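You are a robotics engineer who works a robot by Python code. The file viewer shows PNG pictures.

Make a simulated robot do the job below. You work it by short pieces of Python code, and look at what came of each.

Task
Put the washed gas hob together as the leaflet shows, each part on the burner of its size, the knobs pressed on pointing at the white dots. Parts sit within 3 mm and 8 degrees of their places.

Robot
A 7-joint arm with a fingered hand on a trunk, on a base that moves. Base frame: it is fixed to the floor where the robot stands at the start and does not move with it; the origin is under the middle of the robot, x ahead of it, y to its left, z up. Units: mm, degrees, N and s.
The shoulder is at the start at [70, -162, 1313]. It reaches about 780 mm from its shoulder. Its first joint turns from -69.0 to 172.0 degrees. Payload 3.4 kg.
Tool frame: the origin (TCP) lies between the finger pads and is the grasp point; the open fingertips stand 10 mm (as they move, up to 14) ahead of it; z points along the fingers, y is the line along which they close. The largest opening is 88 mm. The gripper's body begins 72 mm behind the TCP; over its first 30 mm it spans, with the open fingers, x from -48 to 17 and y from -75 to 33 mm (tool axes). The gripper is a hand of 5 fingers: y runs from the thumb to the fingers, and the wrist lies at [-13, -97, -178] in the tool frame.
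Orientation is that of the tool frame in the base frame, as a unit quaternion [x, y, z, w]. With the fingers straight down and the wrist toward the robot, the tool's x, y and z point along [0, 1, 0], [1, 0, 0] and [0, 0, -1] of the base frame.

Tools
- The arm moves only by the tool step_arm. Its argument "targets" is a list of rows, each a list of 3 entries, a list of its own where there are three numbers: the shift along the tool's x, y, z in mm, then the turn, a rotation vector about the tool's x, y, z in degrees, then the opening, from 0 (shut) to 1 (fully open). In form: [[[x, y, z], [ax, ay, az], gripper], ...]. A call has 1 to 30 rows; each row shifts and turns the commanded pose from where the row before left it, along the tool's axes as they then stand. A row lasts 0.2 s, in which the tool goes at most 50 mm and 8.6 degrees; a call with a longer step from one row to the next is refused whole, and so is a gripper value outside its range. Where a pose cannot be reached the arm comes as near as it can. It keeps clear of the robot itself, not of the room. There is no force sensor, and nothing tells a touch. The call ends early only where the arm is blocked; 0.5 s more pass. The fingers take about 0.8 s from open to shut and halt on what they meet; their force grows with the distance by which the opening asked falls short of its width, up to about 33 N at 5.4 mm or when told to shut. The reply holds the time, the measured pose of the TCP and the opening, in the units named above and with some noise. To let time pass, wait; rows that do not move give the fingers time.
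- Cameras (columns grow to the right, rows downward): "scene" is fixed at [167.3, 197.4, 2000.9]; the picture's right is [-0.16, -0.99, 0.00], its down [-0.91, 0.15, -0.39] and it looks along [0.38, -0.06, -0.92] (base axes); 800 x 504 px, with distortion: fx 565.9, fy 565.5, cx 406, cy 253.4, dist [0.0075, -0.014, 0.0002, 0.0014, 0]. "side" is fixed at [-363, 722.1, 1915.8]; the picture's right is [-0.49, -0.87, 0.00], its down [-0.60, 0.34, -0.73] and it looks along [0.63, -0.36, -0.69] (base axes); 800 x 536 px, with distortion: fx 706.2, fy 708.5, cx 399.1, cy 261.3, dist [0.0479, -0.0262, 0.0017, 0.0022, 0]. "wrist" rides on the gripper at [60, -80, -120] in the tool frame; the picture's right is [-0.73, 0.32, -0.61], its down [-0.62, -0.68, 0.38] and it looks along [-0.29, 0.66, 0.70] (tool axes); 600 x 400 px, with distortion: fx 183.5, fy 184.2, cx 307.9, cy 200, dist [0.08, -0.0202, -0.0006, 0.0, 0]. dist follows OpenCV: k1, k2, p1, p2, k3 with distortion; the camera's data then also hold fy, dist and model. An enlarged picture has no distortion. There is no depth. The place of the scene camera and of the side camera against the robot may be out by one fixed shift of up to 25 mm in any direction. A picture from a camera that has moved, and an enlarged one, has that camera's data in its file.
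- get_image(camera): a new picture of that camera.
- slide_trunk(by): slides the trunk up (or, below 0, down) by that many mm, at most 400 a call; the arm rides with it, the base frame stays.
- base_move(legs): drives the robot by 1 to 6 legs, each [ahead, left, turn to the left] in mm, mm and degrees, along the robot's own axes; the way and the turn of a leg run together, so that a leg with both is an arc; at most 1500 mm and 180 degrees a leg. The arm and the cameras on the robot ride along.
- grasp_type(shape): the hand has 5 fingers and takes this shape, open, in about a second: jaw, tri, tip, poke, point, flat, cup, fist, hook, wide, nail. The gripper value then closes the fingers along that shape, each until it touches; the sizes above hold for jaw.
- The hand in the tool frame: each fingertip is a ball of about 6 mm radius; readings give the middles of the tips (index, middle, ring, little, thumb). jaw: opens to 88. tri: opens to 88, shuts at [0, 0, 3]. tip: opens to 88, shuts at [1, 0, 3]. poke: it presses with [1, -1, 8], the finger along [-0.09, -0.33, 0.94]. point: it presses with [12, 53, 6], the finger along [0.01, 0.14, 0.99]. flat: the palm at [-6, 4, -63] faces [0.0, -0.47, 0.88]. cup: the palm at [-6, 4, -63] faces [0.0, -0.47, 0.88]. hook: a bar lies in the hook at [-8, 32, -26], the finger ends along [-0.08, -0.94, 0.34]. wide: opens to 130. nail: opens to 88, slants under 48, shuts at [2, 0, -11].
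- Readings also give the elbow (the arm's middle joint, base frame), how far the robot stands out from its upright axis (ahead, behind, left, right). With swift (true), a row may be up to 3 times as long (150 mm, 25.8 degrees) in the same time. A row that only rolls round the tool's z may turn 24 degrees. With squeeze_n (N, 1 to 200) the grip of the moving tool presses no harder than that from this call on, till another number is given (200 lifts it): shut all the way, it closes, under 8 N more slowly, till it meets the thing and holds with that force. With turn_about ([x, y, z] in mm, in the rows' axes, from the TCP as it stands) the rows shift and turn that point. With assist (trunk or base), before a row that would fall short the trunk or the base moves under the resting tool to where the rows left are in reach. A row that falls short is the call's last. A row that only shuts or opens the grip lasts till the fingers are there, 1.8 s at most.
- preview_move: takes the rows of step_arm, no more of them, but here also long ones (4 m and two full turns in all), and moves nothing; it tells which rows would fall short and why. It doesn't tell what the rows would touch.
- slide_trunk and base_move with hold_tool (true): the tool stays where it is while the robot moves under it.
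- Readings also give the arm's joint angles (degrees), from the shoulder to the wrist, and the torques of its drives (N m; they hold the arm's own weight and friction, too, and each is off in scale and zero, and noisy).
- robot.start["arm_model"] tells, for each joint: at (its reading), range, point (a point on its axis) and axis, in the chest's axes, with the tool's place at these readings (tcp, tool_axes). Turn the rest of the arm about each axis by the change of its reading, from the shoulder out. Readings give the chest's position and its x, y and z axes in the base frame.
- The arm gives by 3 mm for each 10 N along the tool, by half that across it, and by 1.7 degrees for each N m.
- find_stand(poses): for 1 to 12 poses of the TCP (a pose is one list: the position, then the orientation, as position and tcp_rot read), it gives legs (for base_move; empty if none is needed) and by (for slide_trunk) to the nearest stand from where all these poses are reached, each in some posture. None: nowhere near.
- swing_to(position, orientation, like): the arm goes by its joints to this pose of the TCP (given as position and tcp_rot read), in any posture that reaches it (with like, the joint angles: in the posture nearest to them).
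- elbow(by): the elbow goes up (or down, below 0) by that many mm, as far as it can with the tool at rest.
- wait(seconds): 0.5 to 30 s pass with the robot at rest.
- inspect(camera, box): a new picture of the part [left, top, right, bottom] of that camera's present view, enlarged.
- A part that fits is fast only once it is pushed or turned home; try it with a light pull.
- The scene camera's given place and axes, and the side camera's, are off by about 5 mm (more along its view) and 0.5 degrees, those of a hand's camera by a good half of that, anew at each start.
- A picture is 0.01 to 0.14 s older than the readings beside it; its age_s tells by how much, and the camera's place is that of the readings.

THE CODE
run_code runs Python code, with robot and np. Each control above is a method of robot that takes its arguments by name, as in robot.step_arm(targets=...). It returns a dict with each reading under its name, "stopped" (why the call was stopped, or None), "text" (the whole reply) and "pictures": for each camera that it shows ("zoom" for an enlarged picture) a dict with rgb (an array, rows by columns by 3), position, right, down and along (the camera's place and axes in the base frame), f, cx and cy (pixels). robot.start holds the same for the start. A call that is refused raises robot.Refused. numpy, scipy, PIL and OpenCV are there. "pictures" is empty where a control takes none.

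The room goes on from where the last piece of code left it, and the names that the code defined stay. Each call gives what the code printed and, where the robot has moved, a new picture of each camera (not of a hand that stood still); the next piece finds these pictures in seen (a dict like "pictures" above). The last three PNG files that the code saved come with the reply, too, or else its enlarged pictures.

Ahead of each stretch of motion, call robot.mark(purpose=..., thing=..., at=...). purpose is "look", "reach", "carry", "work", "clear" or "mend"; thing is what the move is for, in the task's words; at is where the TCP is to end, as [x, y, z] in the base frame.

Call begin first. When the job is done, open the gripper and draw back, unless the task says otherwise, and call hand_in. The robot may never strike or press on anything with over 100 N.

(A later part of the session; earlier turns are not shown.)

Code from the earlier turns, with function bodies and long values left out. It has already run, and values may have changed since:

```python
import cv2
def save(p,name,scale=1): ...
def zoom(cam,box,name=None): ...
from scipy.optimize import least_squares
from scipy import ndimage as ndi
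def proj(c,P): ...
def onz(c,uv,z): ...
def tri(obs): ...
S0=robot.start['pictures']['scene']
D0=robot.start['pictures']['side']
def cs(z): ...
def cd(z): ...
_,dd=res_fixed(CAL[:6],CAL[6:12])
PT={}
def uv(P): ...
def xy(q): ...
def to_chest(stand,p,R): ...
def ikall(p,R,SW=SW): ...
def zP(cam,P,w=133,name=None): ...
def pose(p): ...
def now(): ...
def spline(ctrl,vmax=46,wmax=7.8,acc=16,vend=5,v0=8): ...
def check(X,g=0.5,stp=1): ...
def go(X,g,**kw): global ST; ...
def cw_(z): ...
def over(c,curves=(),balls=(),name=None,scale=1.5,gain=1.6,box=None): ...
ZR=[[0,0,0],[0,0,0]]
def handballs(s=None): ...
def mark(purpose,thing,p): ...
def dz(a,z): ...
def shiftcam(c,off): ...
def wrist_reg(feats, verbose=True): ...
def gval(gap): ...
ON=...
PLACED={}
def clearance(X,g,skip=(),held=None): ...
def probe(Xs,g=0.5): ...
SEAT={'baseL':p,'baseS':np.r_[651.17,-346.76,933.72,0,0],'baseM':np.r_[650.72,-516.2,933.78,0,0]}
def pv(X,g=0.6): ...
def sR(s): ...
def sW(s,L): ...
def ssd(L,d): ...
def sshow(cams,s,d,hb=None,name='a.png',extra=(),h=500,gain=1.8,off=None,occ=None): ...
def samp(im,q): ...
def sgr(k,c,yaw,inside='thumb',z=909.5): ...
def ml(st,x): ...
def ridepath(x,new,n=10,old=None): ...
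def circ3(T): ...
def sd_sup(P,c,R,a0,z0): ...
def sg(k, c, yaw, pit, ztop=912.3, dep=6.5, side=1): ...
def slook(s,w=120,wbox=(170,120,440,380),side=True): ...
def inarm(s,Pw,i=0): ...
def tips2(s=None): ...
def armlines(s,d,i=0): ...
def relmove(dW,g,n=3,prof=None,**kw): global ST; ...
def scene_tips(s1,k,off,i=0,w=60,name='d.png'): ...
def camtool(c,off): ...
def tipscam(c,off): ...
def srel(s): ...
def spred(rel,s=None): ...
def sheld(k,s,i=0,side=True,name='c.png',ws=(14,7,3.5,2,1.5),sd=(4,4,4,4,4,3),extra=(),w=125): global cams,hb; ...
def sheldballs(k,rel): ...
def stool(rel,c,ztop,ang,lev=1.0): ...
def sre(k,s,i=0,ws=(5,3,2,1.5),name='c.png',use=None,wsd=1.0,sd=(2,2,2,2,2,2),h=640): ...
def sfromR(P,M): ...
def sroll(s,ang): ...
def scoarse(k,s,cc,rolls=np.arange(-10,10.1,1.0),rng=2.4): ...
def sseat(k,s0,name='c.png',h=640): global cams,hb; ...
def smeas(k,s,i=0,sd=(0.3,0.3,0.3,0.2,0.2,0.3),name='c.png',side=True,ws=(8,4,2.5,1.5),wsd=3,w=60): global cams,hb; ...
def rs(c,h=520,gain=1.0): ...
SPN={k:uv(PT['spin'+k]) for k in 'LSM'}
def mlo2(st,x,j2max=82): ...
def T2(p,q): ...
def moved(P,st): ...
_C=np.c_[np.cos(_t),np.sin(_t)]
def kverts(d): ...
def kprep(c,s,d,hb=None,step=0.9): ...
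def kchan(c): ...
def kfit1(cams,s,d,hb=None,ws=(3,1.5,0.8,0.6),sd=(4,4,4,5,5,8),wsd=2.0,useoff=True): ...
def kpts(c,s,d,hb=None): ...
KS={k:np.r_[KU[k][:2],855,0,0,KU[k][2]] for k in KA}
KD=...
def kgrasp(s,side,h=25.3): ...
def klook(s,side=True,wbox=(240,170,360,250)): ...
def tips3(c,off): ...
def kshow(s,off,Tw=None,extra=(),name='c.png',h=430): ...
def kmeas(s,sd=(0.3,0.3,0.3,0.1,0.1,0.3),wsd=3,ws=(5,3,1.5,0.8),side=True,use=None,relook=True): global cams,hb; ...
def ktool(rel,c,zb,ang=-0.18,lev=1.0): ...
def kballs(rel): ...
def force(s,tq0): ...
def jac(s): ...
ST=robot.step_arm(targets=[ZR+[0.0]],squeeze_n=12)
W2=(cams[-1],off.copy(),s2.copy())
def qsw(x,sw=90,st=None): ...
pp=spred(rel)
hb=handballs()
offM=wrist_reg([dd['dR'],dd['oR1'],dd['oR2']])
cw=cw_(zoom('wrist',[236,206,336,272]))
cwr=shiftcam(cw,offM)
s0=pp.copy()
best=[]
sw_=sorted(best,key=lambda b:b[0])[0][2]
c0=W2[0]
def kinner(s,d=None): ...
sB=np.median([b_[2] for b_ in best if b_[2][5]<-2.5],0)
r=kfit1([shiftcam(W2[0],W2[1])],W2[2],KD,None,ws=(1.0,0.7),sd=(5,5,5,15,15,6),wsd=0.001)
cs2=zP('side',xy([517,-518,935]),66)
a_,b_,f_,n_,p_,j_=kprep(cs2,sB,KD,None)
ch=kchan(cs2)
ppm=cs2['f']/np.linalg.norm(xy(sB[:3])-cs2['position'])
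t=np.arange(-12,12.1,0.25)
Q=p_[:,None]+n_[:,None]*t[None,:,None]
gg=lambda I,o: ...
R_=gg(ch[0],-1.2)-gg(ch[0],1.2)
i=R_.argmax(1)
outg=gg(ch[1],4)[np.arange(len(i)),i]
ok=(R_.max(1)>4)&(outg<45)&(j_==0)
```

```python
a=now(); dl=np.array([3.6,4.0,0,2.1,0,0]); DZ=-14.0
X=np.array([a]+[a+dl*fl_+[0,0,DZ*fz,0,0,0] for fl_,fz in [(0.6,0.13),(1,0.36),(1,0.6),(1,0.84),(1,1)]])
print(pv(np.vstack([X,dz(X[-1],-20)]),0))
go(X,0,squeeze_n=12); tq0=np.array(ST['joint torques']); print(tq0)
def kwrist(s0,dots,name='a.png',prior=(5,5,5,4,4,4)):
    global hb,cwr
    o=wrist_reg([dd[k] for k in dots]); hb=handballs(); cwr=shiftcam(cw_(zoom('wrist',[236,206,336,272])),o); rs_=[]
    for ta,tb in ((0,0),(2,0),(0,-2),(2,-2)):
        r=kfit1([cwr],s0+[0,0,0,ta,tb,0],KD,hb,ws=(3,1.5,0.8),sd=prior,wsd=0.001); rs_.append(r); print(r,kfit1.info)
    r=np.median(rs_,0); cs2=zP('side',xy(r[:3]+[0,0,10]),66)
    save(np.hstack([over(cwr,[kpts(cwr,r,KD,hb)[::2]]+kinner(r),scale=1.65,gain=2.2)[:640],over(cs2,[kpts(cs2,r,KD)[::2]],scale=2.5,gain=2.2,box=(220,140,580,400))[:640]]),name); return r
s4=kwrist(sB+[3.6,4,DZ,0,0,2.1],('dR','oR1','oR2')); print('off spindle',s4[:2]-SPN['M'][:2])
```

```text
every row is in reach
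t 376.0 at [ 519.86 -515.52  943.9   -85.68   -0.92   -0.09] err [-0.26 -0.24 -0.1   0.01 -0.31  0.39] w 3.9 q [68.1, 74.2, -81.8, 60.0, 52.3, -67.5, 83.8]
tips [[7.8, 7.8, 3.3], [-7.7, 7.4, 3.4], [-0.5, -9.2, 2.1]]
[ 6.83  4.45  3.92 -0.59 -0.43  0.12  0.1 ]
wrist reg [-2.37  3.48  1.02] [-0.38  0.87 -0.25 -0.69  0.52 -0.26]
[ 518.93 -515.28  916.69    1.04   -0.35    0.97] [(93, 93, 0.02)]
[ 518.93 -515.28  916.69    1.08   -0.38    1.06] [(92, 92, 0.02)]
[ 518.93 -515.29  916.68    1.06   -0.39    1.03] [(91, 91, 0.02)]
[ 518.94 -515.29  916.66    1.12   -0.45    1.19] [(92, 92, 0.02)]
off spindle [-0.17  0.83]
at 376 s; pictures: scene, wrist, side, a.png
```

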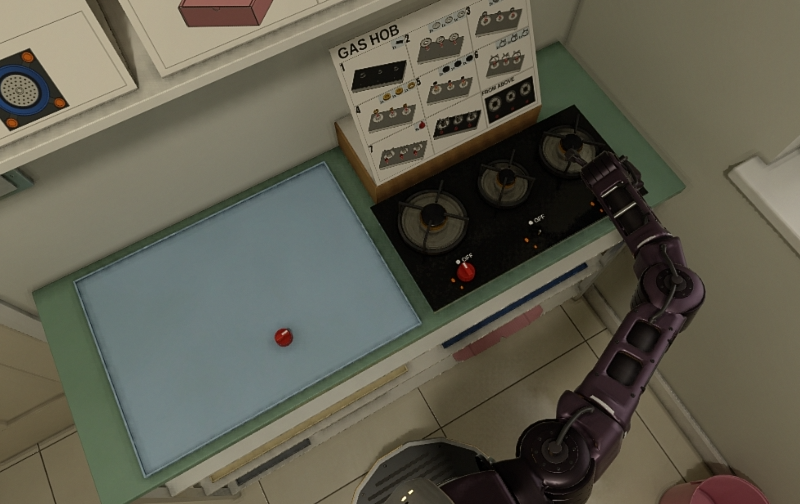

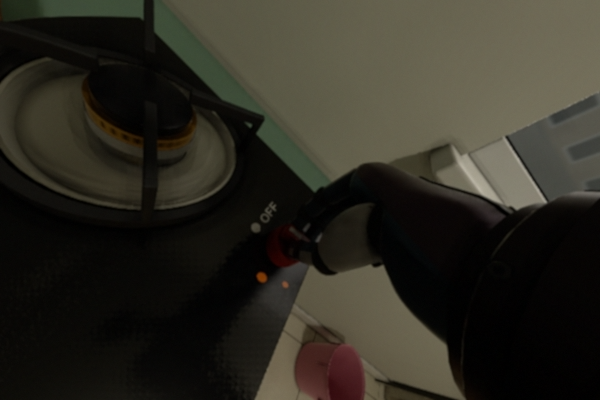

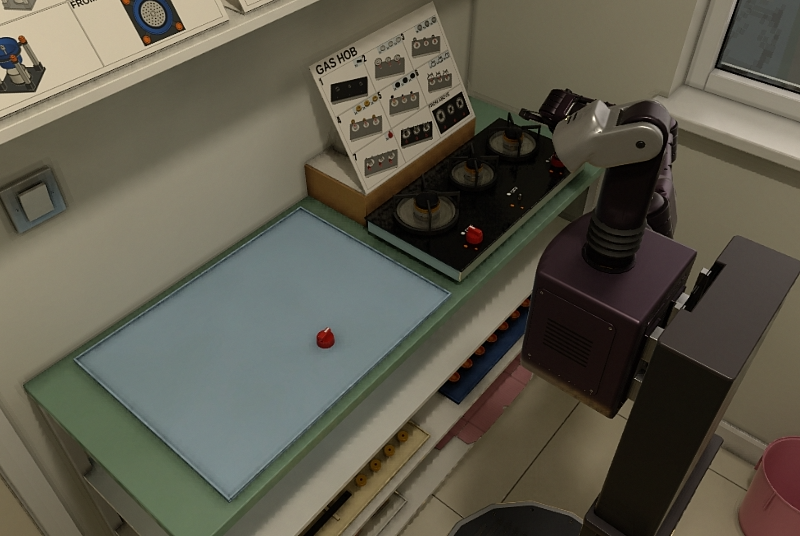

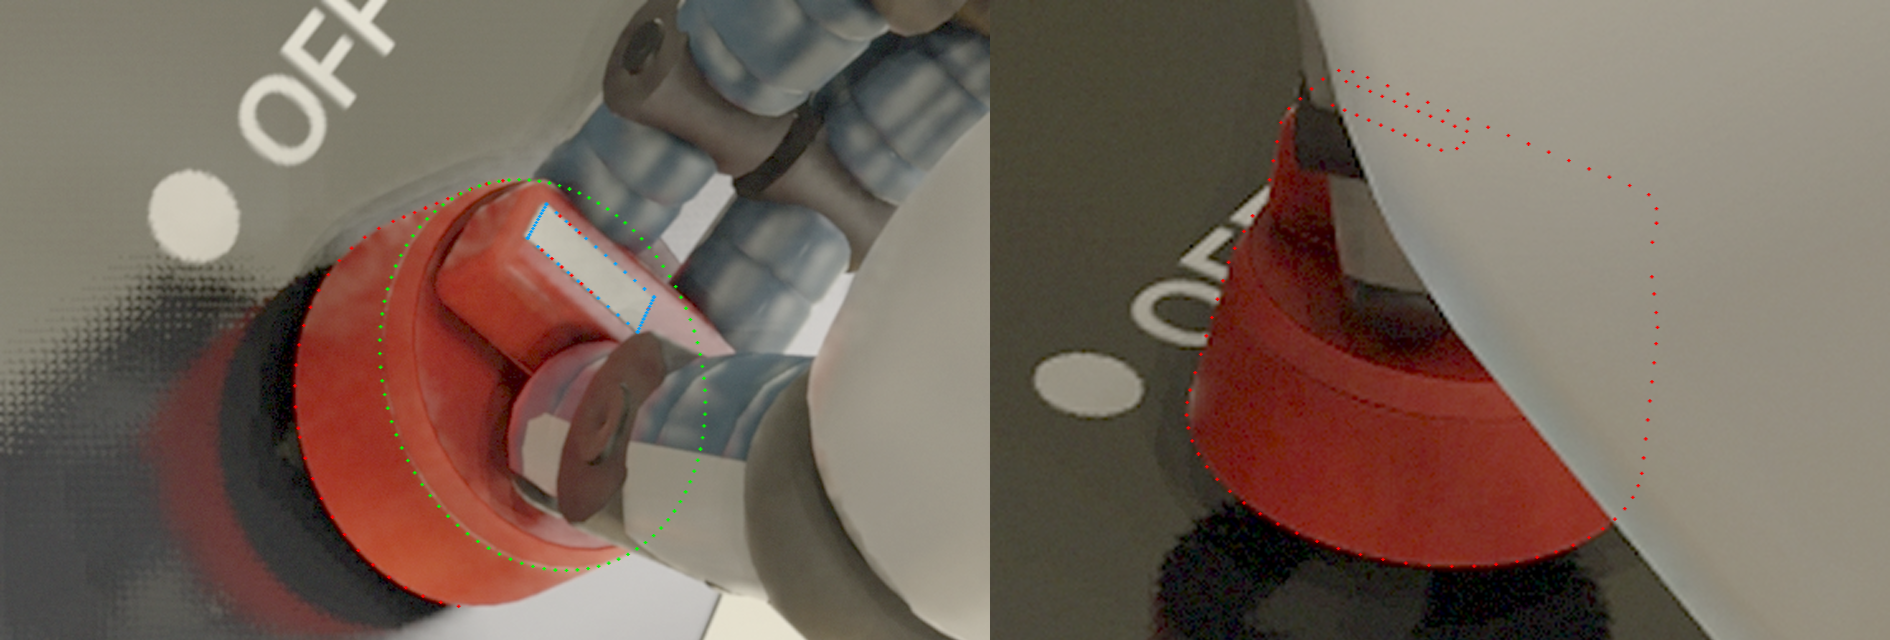

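```python
a=now(); mark('work','knob for the medium burner',dz(a,-9)); dl=np.array([-0.1,-0.7,0,-1.2,0,0]); DZ=-19.0
X=np.array([a]+[a+dl*fl_+[0,0,DZ*fz,0,0,0] for fl_,fz in [(0.8,0.17),(1,0.36),(1,0.55),(1,0.73),(1,0.88),(1,1)]])
go(X,0,squeeze_n=12); print(force(ST,tq0))
s5=kwrist(np.r_[SPN['M'][:2],909.3,0,0,0],('dR','oR1','oR2')); print('off spindle',s5[:2]-SPN['M'][:2])
```

```text
t 377.5 at [ 519.83 -513.9   935.1   -86.88   -1.01    0.37] err [ 0.07  2.32 10.2   0.   -0.09  0.46] w 5.5 q [66.7, 72.6, -81.6, 57.0, 52.5, -65.9, 84.9]
tips [[6.5, 9.0, 3.2], [-7.0, 7.7, 2.7], [-0.5, -9.2, 2.1]]
(array([ -1.6,   2.3, -18.9]), -21.0)
wrist reg [-3.05  1.95 -0.05] [ 0.38 -0.15  0.05 -9.04 -0.51 16.97]
[ 519.61 -514.12  912.76   -0.23    0.35    0.36] [(113, 114, 0.03)]
[ 519.59 -514.13  912.72   -0.15    0.36    0.47] [(112, 113, 0.03)]
[ 519.6  -514.14  912.69   -0.16    0.31    0.44] [(113, 114, 0.03)]
[ 519.59 -514.16  912.65   -0.12    0.29    0.45] [(112, 113, 0.04)]
off spindle [0.49 1.98]
at 378 s; pictures: scene, wrist, side, a.png
```

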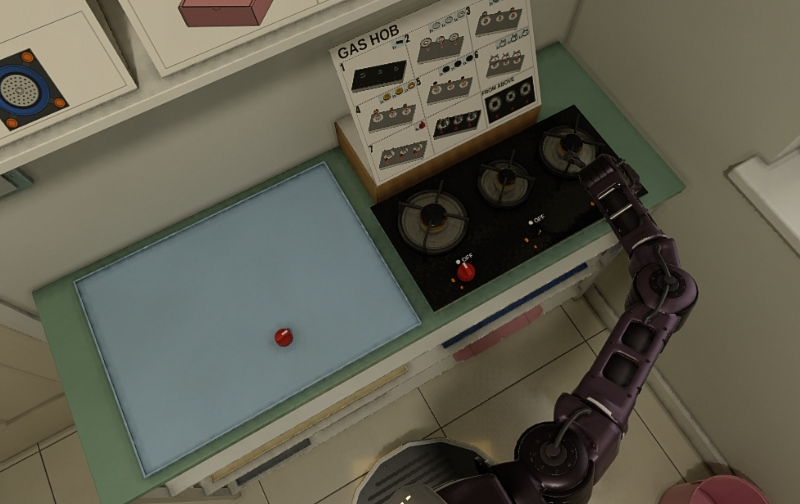

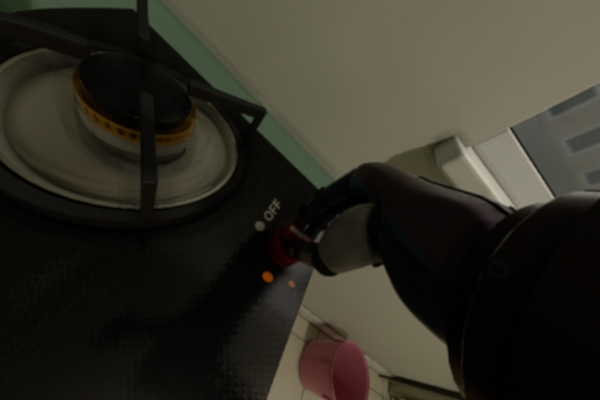

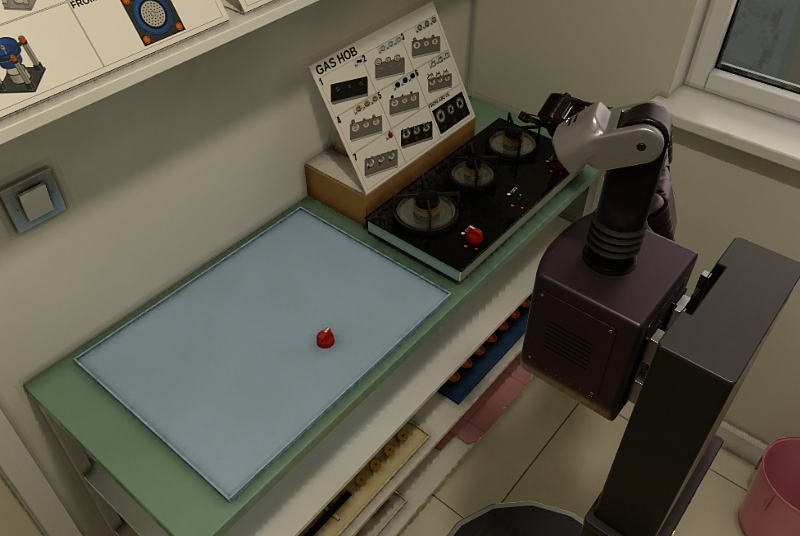

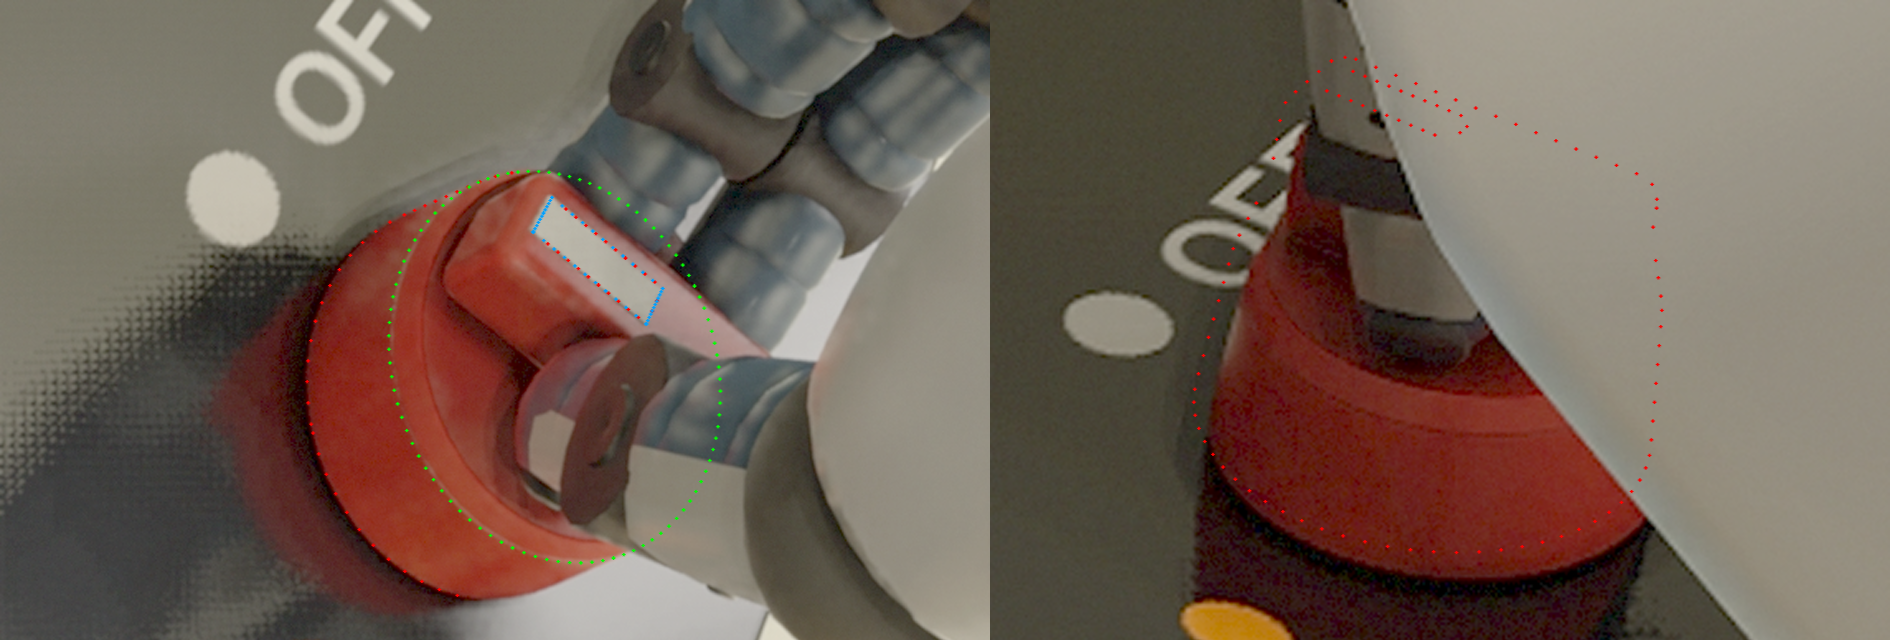

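```python
def cblob(c,q,kind,r=70):
    A=np.pad(c['rgb'].astype(float),((r,r),(r,r),(0,0)),mode='edge'); u,v=int(round(q[0])),int(round(q[1])); a=cv2.GaussianBlur(A[v:v+2*r+1,u:u+2*r+1],(0,0),1)
    I=a[...,0]-a[...,2] if kind=='o' else a[...,1]; cc=I[r-14:r+15,r-14:r+15]; pk=np.percentile(cc,80); bg=np.percentile(I,35); i=np.unravel_index(cc.argmax(),cc.shape)
    lab,n=ndi.label(I>(pk+bg)/2); m=lab==lab[i[0]+r-14,i[1]+r-14]; cy,cx=ndi.center_of_mass(m); return np.array([u-r+cx,v-r+cy])
def wrist_reg2(names):
    obs=[]; w0=cw_(robot.get_image(camera='wrist')['pictures']['wrist'])
    for k in names:
        P=dd[k]; q=proj(w0,P)[0]; l=int(np.clip(q[0]-50,0,500)); t=int(np.clip(q[1]-33,0,333)); c=cw_(zoom('wrist',[l,t,l+100,t+66])); obs.append((c,P,cblob(c,proj(c,P)[0],k[0])))
    rr=lambda o: np.concatenate([(proj(shiftcam(c,o),P)[0]-b)/1.5 for c,P,b in obs]+[o/4])
    f=least_squares(rr,np.zeros(3),loss='soft_l1'); print('wrist reg',f.x,rr(f.x)[:-3]*1.5); return f.x
def kwrist(s0,dots,name='a.png',prior=(5,5,5,4,4,4)):
    global hb,cwr
    o=wrist_reg2(dots); hb=handballs(); cwr=shiftcam(cw_(zoom('wrist',[236,206,336,272])),o); rs_=[]
    for ta,tb in ((0,0),(2,0),(0,-2)):
        r=kfit1([cwr],s0+[0,0,0,ta,tb,0],KD,hb,ws=(3,1.5,0.8),sd=prior,wsd=0.001); rs_.append(r); print(r,kfit1.info)
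    r=np.median(rs_,0); cs2=zP('side',xy(r[:3]+[0,0,10]),66)
    save(np.hstack([over(cwr,[kpts(cwr,r,KD,hb)[::2]]+kinner(r),scale=1.65,gain=2.2)[:640],over(cs2,[kpts(cs2,r,KD)[::2]],scale=2.5,gain=2.2,box=(220,140,580,400))[:640]]),name); return r
s5=kwrist(np.r_[SPN['M'][:2],909.3,0,0,0],('dR','oR1','oR2')); print('off spindle',s5[:2]-SPN['M'][:2])
```

```text
wrist reg [-2.38  4.12  3.2 ] [-1.5   1.12 -0.47  0.52  9.46 -5.71]
[ 518.99 -516.18  909.76   -0.2     0.49    0.6 ] [(107, 107, 0.03)]
[ 518.96 -516.21  909.66   -0.13    0.55    0.58] [(106, 106, 0.03)]
[ 518.99 -516.18  909.72   -0.14    0.42    0.7 ] [(106, 106, 0.03)]
off spindle [-0.12 -0.07]
at 378 s; pictures: a.png
```

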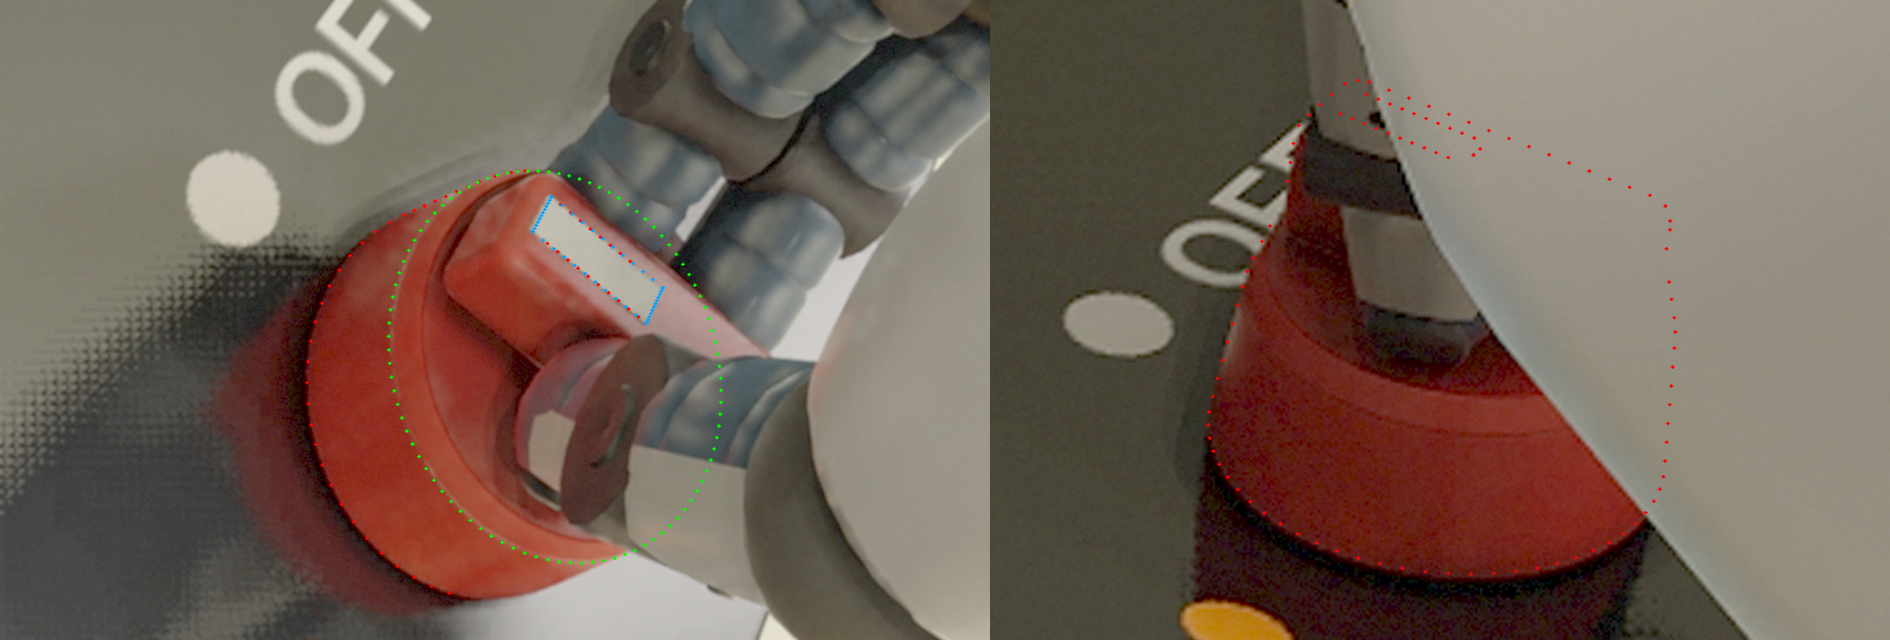

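```python
relmove(np.array([0,0,13.8]),0,prof=[(0,0.35),(0,0.68),(0,0.88),(0,1)],squeeze_n=12); print(force(ST,tq0),ST['fingertips'])
s6=kwrist(np.r_[SPN['M'][:2],909.8,0,0,0],('dR','oR1','oR2')); print('off spindle',s6[:2]-SPN['M'][:2])
```

```text
t 378.6 [ 520.71 -514.66  936.5   -86.62   -0.67   -0.14] w 5.4 None [[6.5, 9.0, 3.2], [-0.5, -9.2, 2.1]]
(array([-0.8,  1.1,  7.5]), 6.5) [[6.5, 9.0, 3.2], [-6.5, 7.8, 3.7], [-21.4, -4.2, -55.3], [-31.5, -4.9, -59.4], [-0.5, -9.2, 2.1]]
wrist reg [-0.78  3.41  2.43] [-0.53  0.3   0.41 -0.22  0.05 -0.07]
[ 518.97 -516.13  909.48    0.08    0.55    0.53] [(96, 96, 0.02)]
[ 518.98 -516.13  909.45    0.15    0.51    0.65] [(96, 96, 0.02)]
[ 518.97 -516.13  909.46    0.13    0.52    0.61] [(95, 95, 0.02)]
off spindle [-0.13 -0.01]
at 379 s; pictures: scene, wrist, side, a.png
```

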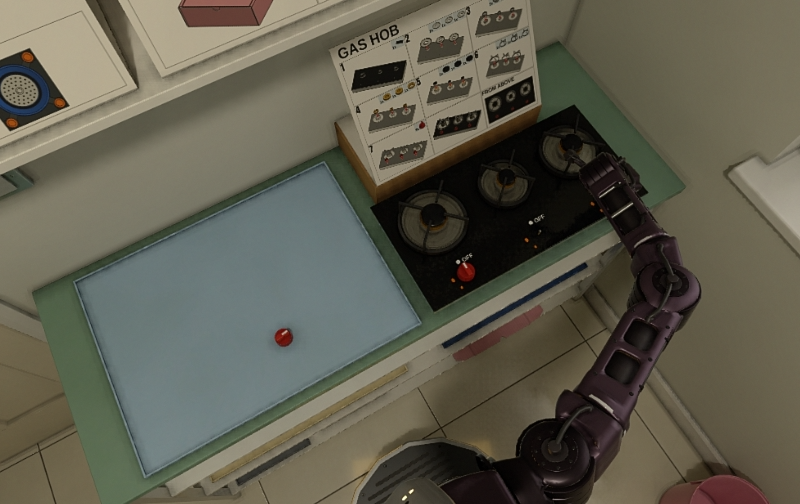

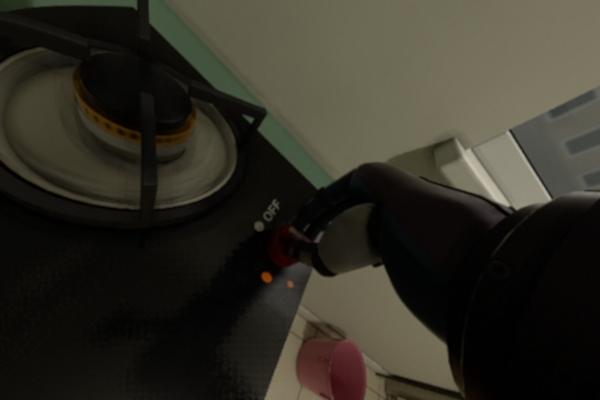

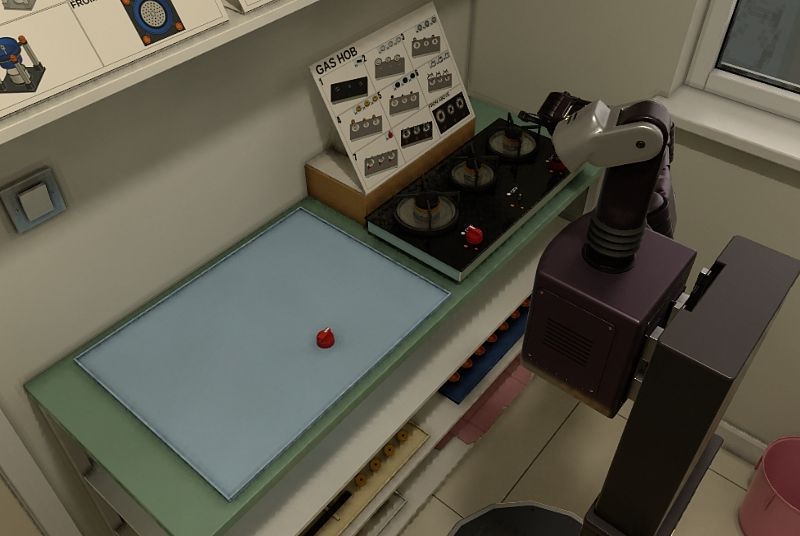

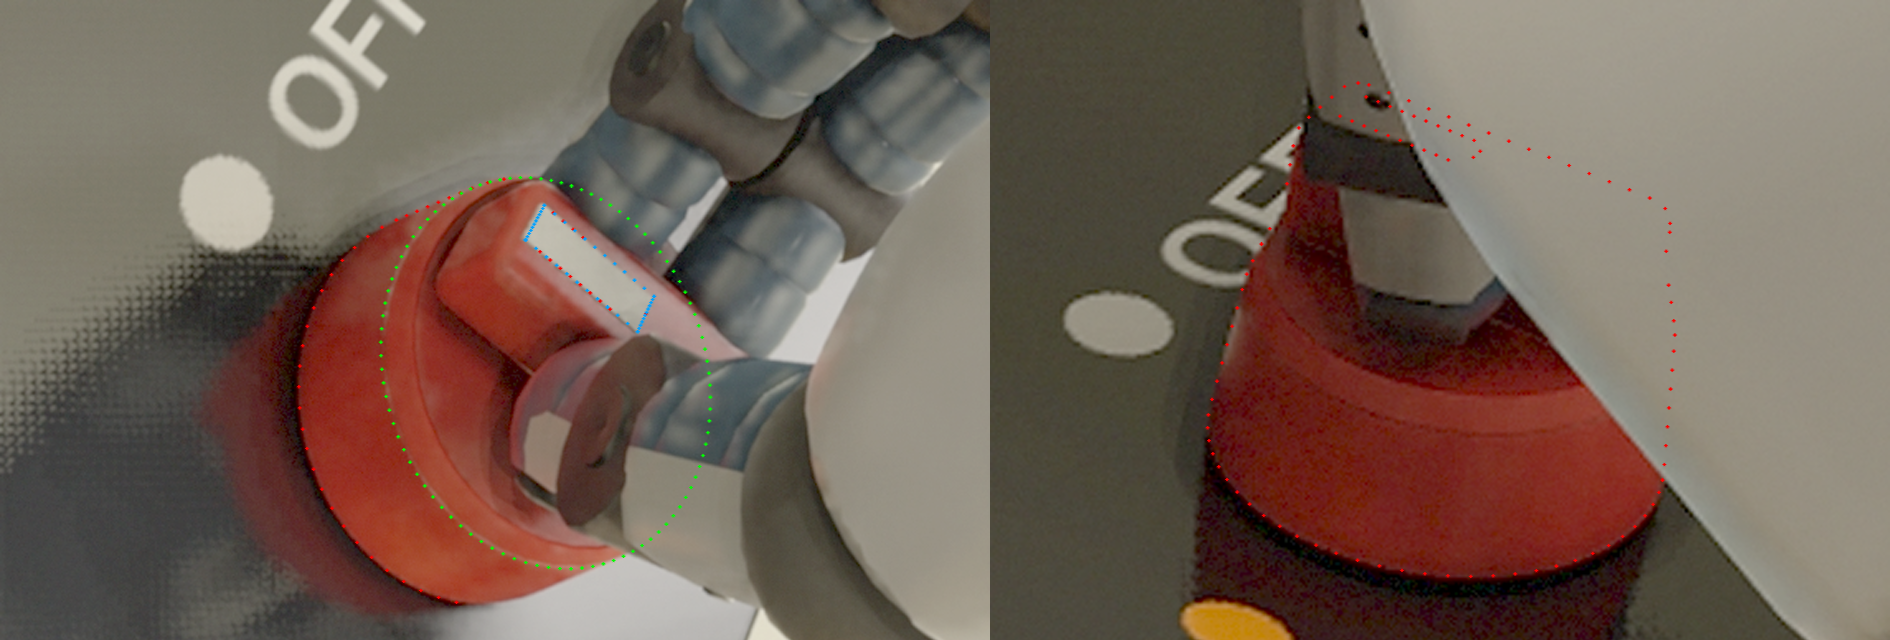

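```python
SEAT['knobM']=s6; PLACED['knobM']=1; ON['k3']=False
a=now(); mark('clear','knob for the medium burner',dz(a,30)); g=gval(19)
go([[[0,0,2.0],[0,0,0],g],ZR+[g],[[0,0,-4.0],[0,0,0],g],[[0,0,-12.0],[0,0,0],g],[[0,0,-14.0],[0,0,0],g]],None,squeeze_n=12)
G2=kgrasp(KS['k2'],1); a=now(); h=dz(G2,21); print(G2)
X=spline([a,np.r_[a[0]+6,a[1]+12,a[2]+30,a[3]+5,a[4:]],np.r_[610,-400,1004,-50,0,0],np.r_[655,-170,1006,-6,0,0],np.r_[625,60,990,8,0,0],np.r_[h[0]+1,h[1]-14,h[2]+42,h[3:]],h],vmax=46,wmax=8.2,acc=12,vend=4,v0=8)
check(X,g); clearance(X,g,skip=('k2',))
for x in X[::2]: print(np.round(x[:4]),qsw(x))
```

```text
t 380.1 at [ 520.66 -514.54  966.2   -86.62   -0.7    -0.03] err  w 19.9 q [70.2, 74.9, -79.4, 61.2, 51.5, -71.9, 82.6]
tips [[7.1, 15.7, 2.9], [-6.3, 16.4, 2.6], [0.3, -15.6, 2.2]]
[600.27 217.37 879.97   8.88   0.     0.  ]
rows 23 margins [8, 7, 7, 8, 9, 11, 13, 14, 16, 17, 17, 18, 17, 16, 14, 13, 11, 9, 7, 7, 7, 7, 8, 9]
every row is in reach
clear [((18, 0.0), 'spinM'), ((24, 12.0), 'psupL'), ((26, 6.0), 'psupS')]
[ 521. -515.  966.  -87.] [60, 74, -65, 60, 48, -73, 80]
[ 533. -495.  986.  -80.] [65, 76, -69, 66, 49, -73, 77]
[ 565. -447.  999.  -66.] [70, 76, -73, 75, 51, -71, 71]
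[ 598. -384. 1002.  -50.] [73, 75, -77, 82, 53, -68, 65]
[ 623. -311. 1004.  -34.] [77, 72, -81, 89, 55, -65, 59]
[ 638. -225. 1004.  -19.] [79, 67, -84, 96, 56, -63, 56]
[ 643. -137. 1002.   -7.] [81, 61, -86, 102, 55, -63, 57]
[638. -48. 996.   1.] [82, 52, -89, 106, 52, -66, 62]
[627.  39. 984.   5.] [82, 41, -91, 108, 48, -70, 70]
[614. 124. 964.   8.] [81, 27, -94, 105, 44, -73, 78]
[604. 188. 936.   9.] [79, 16, -97, 98, 40, -74, 83]
[601. 214. 908.   9.] [76, 11, -100, 92, 38, -72, 85]
at 380 s; pictures: scene, wrist, side
```

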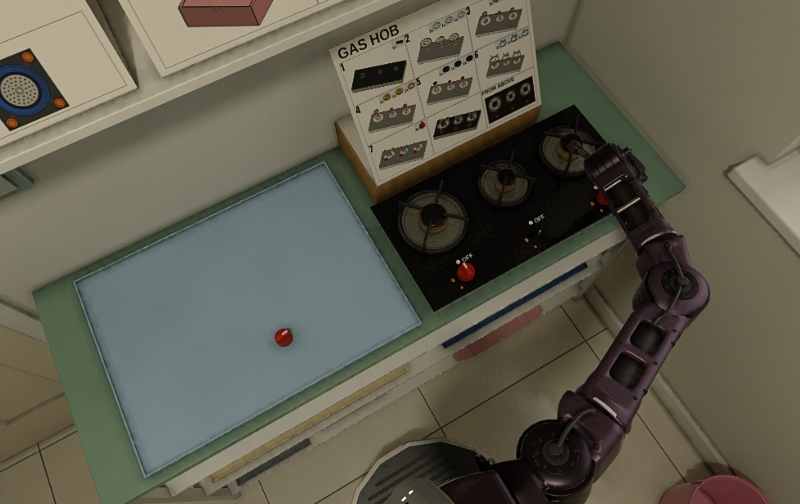

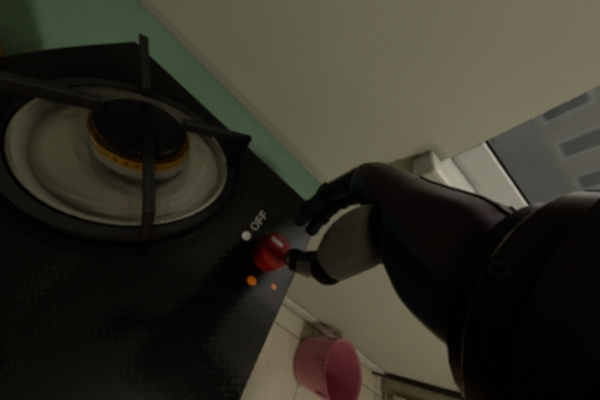

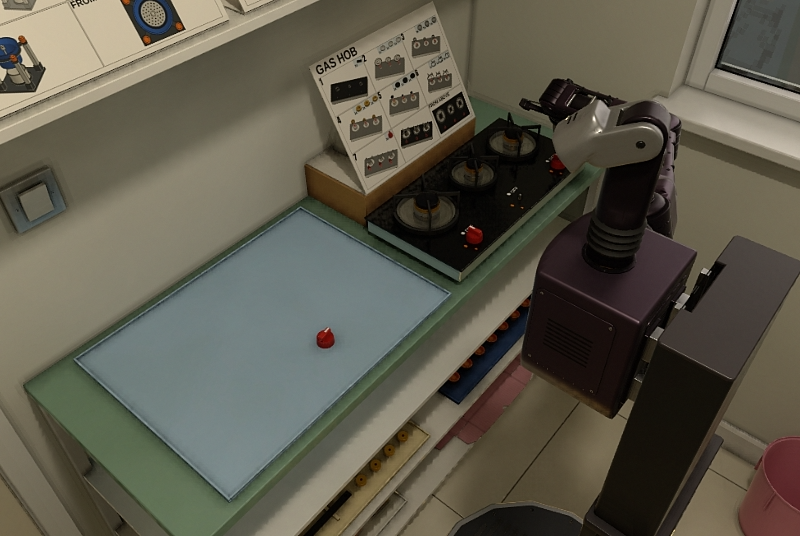

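```python
X=spline([a,np.r_[a[0]+6,a[1]+12,a[2]+32,a[3]+5,a[4:]],np.r_[610,-400,1009,-50,0,0],np.r_[655,-170,1012,-6,0,0],np.r_[628,60,992,9,0,0],np.r_[h[0]+1,h[1]-14,h[2]+42,h[3:]],h],vmax=46,wmax=8.2,acc=12,vend=4,v0=8)
check(X,g); print(probe([np.vstack([X,dz(h,-12),h+[0,0,-24,-10,0,0]])],g))
mark('reach','knob for the small burner',G2)
go(X,g)
s1,off,T=kmeas(KS['k2'],ws=(6,3,1.5,0.8))
```

```text
rows 23 margins [8, 7, 7, 8, 9, 11, 12, 14, 15, 16, 17, 17, 17, 16, 15, 13, 11, 9, 8, 7, 7, 7, 8, 9]
every row is in reach
every row is in reach
t 385.2 at [603.81 217.22 899.     8.18   0.34  -0.33] err [ 3.54 -0.16 -1.97 -0.7   0.34 -0.33] w 19.9 q [79.5, 8.9, -105.7, 89.9, 40.4, -68.4, 89.4]
tips [[7.1, 15.7, 2.9], [-6.3, 16.4, 2.6], [0.3, -15.6, 2.2]]
knob [600.33 217.34 854.73  -0.     0.01 -81.11] off [-3.37 -0.54  0.73] [(135, 135, 0.04), (114, 115, 0.04)]
tips in knob frame [[-4.2, 21.3, 40.7], [9.2, 21.8, 41.0], [2.2, -10.1, 41.5]] mid [ 2.32  5.73 41.19]
at 385 s; pictures: scene, wrist, side, c.png
```

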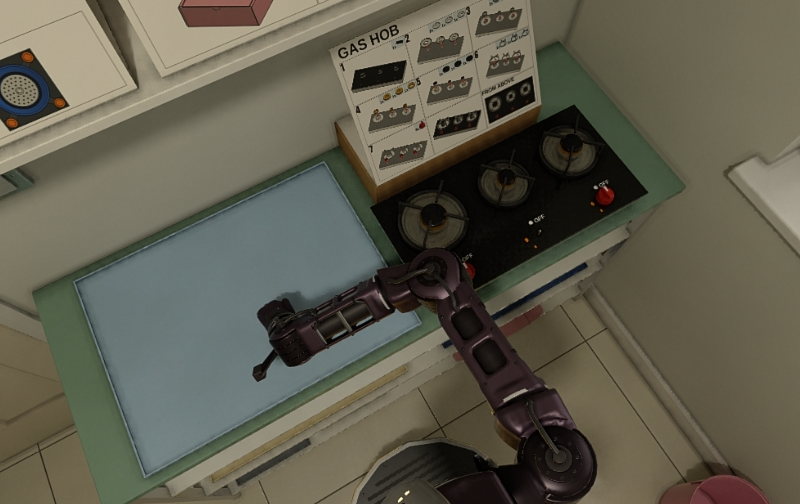

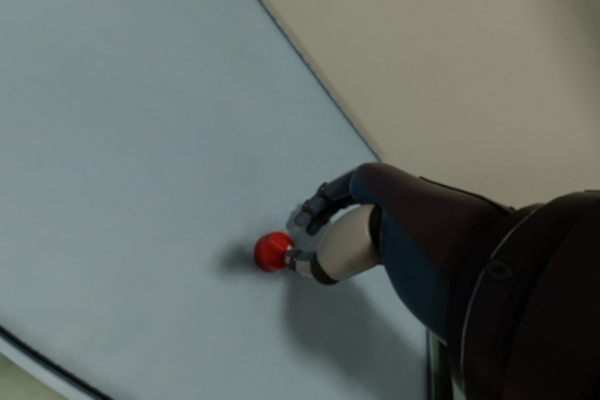

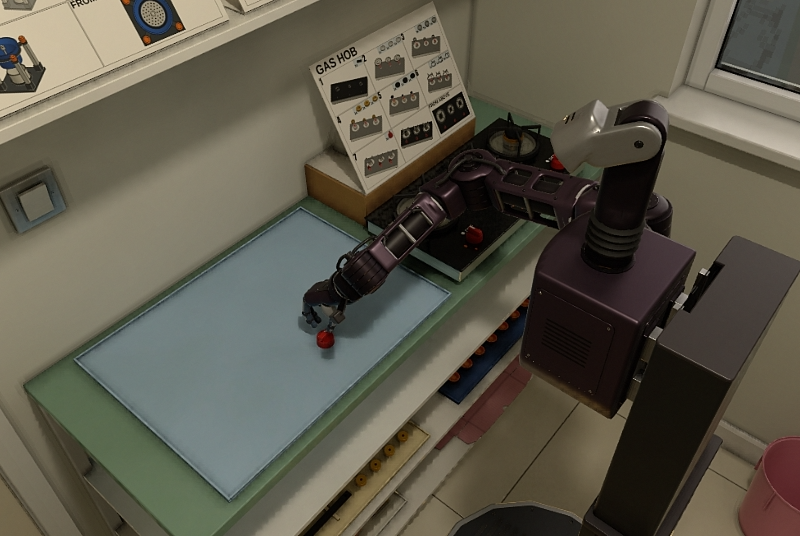

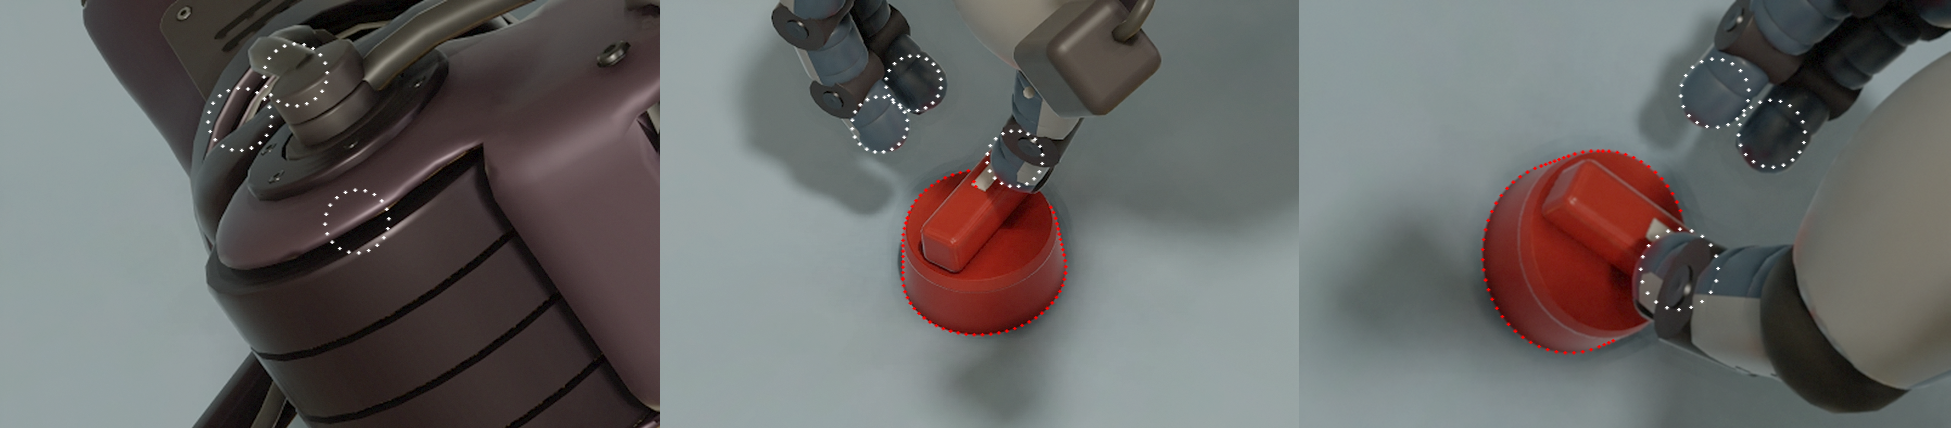

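```python
mid=((T[0]+T[1])/2+T[2])/2
relmove(sR(s1)@(np.array([0,0.2,22.7])-mid),g,prof=[(0.6,0.14),(1,0.42),(1,0.75),(1,0.93),(1,1)])
s1,off,T=kmeas(KS['k2'])
```

```text
t 386.9 [599.88 218.7  880.9    8.18   0.3   -0.17] w 19.9 None [[7.1, 15.7, 2.9], [0.3, -15.6, 2.2]]
knob [600.35 217.35 854.75  -0.01   0.01 -81.11] off [-3.08 -1.84  1.61] [(76, 76, 0.04), (77, 77, 0.04)]
tips in knob frame [[-6.8, 16.4, 23.1], [6.6, 16.9, 23.4], [-0.4, -15.0, 23.8]] mid [-0.28  0.84 23.54]
at 387 s; pictures: scene, wrist, side, c.png
```

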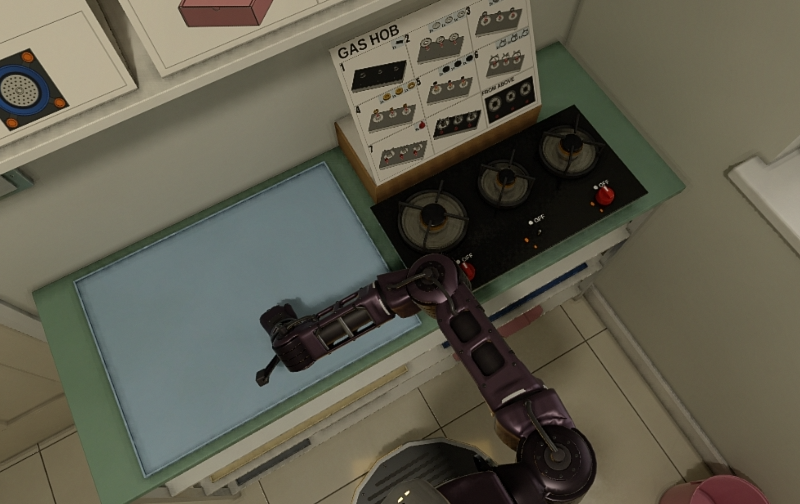

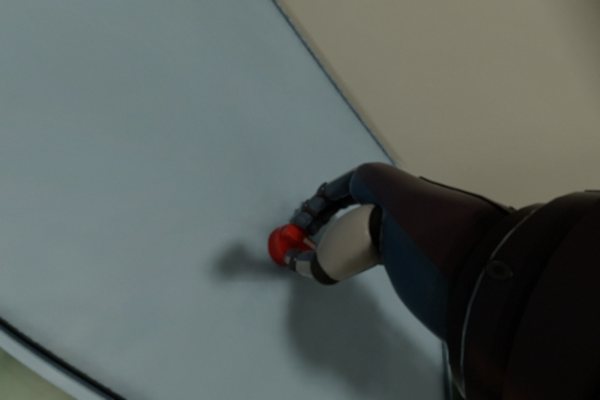

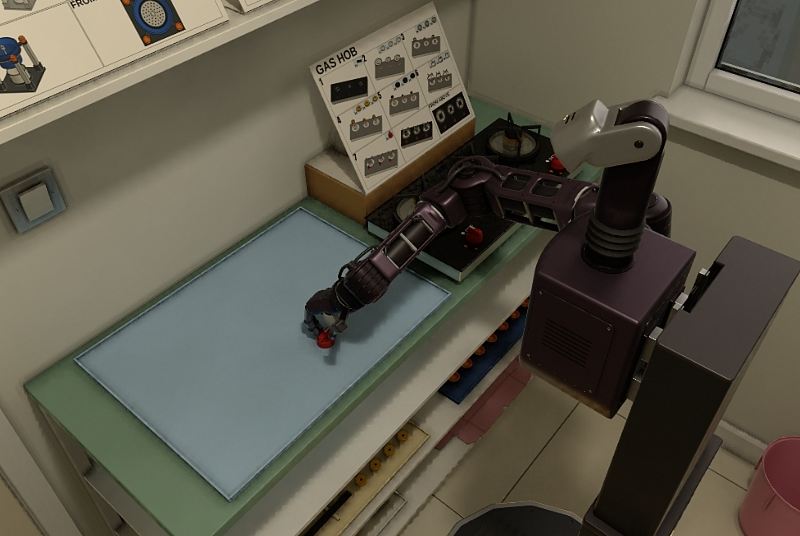

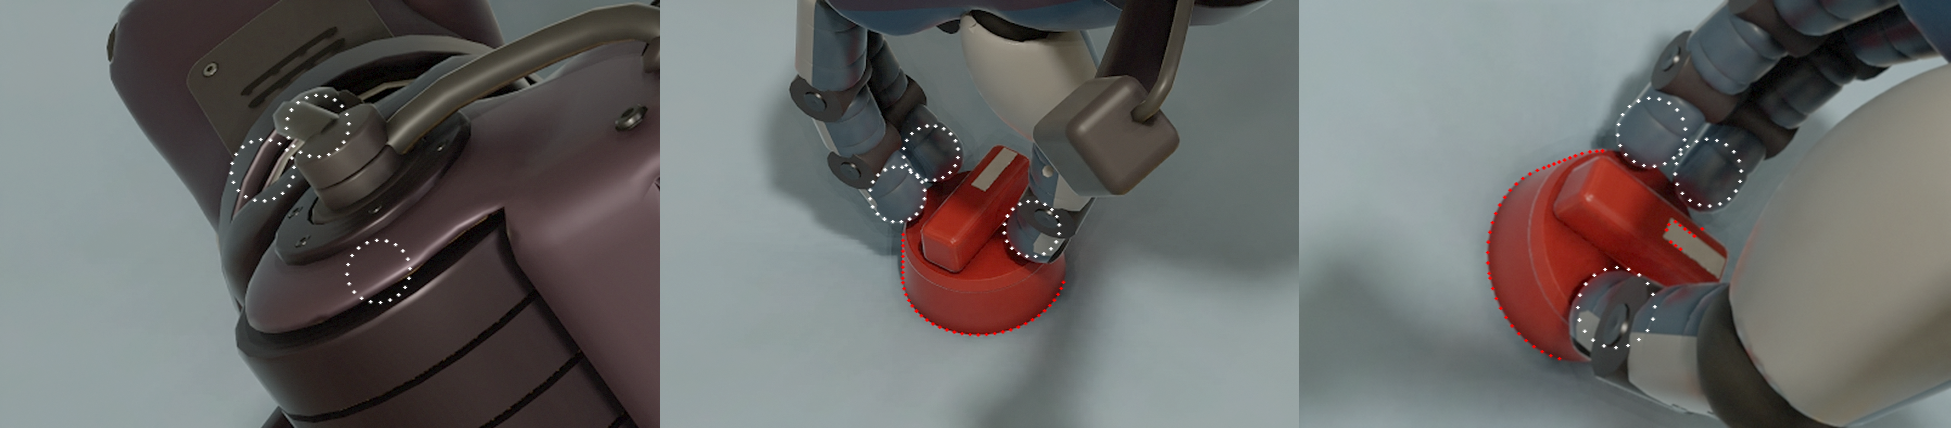

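```python
ST=robot.step_arm(targets=[ZR+[0.0]],squeeze_n=12); print(ST['time'],ST['gripper_width'],ST['fingertips'],now())
s2,off,T=kmeas(s1,sd=(2,2,1,1,1,3),ws=(2,1.2,0.8))
rel=srel(s2); print(rel[0]); hS=ktool(rel,SPN['S'],928); print(hS)
print('sill corner',[np.round(x,1) for x in (lambda r:(uv(r[0]),r[1]))(tri([(cs(S0),np.array([728.,172])),(cd(D0),np.array([646.,107]))]))])
print('skirting',[np.round(uv(onz(cs(S0),np.array([p]),0)[0])) for p in ([600.,315],[700.,440])])
for B in [(85,-55,0),(85,-90,0),(100,-90,0),(120,-90,0),(100,-120,0),(120,-120,0)]:
    st=B+(1223,); pc,Rc=to_chest(st,*pose(dz(hS,-10))); o=ikall(pc,Rc,np.radians([90.]))
    print(B,qsw(dz(hS,-10),90,st),qsw(dz(hS,25),90,st),mlo2(st,dz(hS,-10))[0],'elbow',np.round(o[1][0]+[B[0],B[1],1223]))
```

```text
388.1 5.9 [[6.9, 8.2, 3.1], [-7.1, 8.1, 3.1], [-21.0, -6.4, -48.9], [-30.5, -6.8, -53.9], [-0.1, -10.4, 2.5]] [599.94 218.57 881.     8.18   0.3   -0.17]
knob [598.92 216.99 854.85  -0.22   0.25 -80.91] off [-3.22 -1.78  2.16] [(74, 75, 0.02), (69, 69, 0.03)]
tips in knob frame [[-6.5, 10.4, 22.4], [7.5, 10.1, 22.4], [0.2, -8.3, 23.0]] mid [ 0.33  1.   22.69]
[-1.34 -1.1  26.16]
[ 518.43 -345.15  954.16   88.91    0.02    0.  ]
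sill corner [array([ 406.9, -683.9, 1034. ]), array([3.3, 3.3])]
skirting [array([ 388., -755.,   -0.]), array([-124., -778.,    0.])]
(85, -55, 0) [60, 69, -70, 88, 117, -72, -80] [69, 71, -75, 90, 120, -74, -78] 21 elbow [ 275. -493. 1166.]
(85, -90, 0) [62, 68, -73, 93, 115, -68, -74] [71, 70, -78, 96, 118, -70, -71] 26 elbow [ 284. -525. 1165.]
(100, -90, 0) [59, 70, -70, 97, 114, -67, -73] [68, 72, -75, 99, 117, -69, -70] 25 elbow [ 286. -530. 1165.]
(120, -90, 0) [52, 73, -64, 102, 113, -67, -71] [63, 75, -70, 104, 116, -69, -69] 25 elbow [ 288. -537. 1164.]
(100, -120, 0) [61, 68, -73, 101, 112, -64, -67] [70, 70, -78, 103, 115, -66, -65] 27 elbow [ 296. -556. 1164.]
(120, -120, 0) [56, 71, -69, 106, 111, -63, -65] [66, 73, -75, 108, 114, -65, -63] 29 elbow [ 300. -562. 1164.]
at 388 s; pictures: scene, wrist, side, c.png
```

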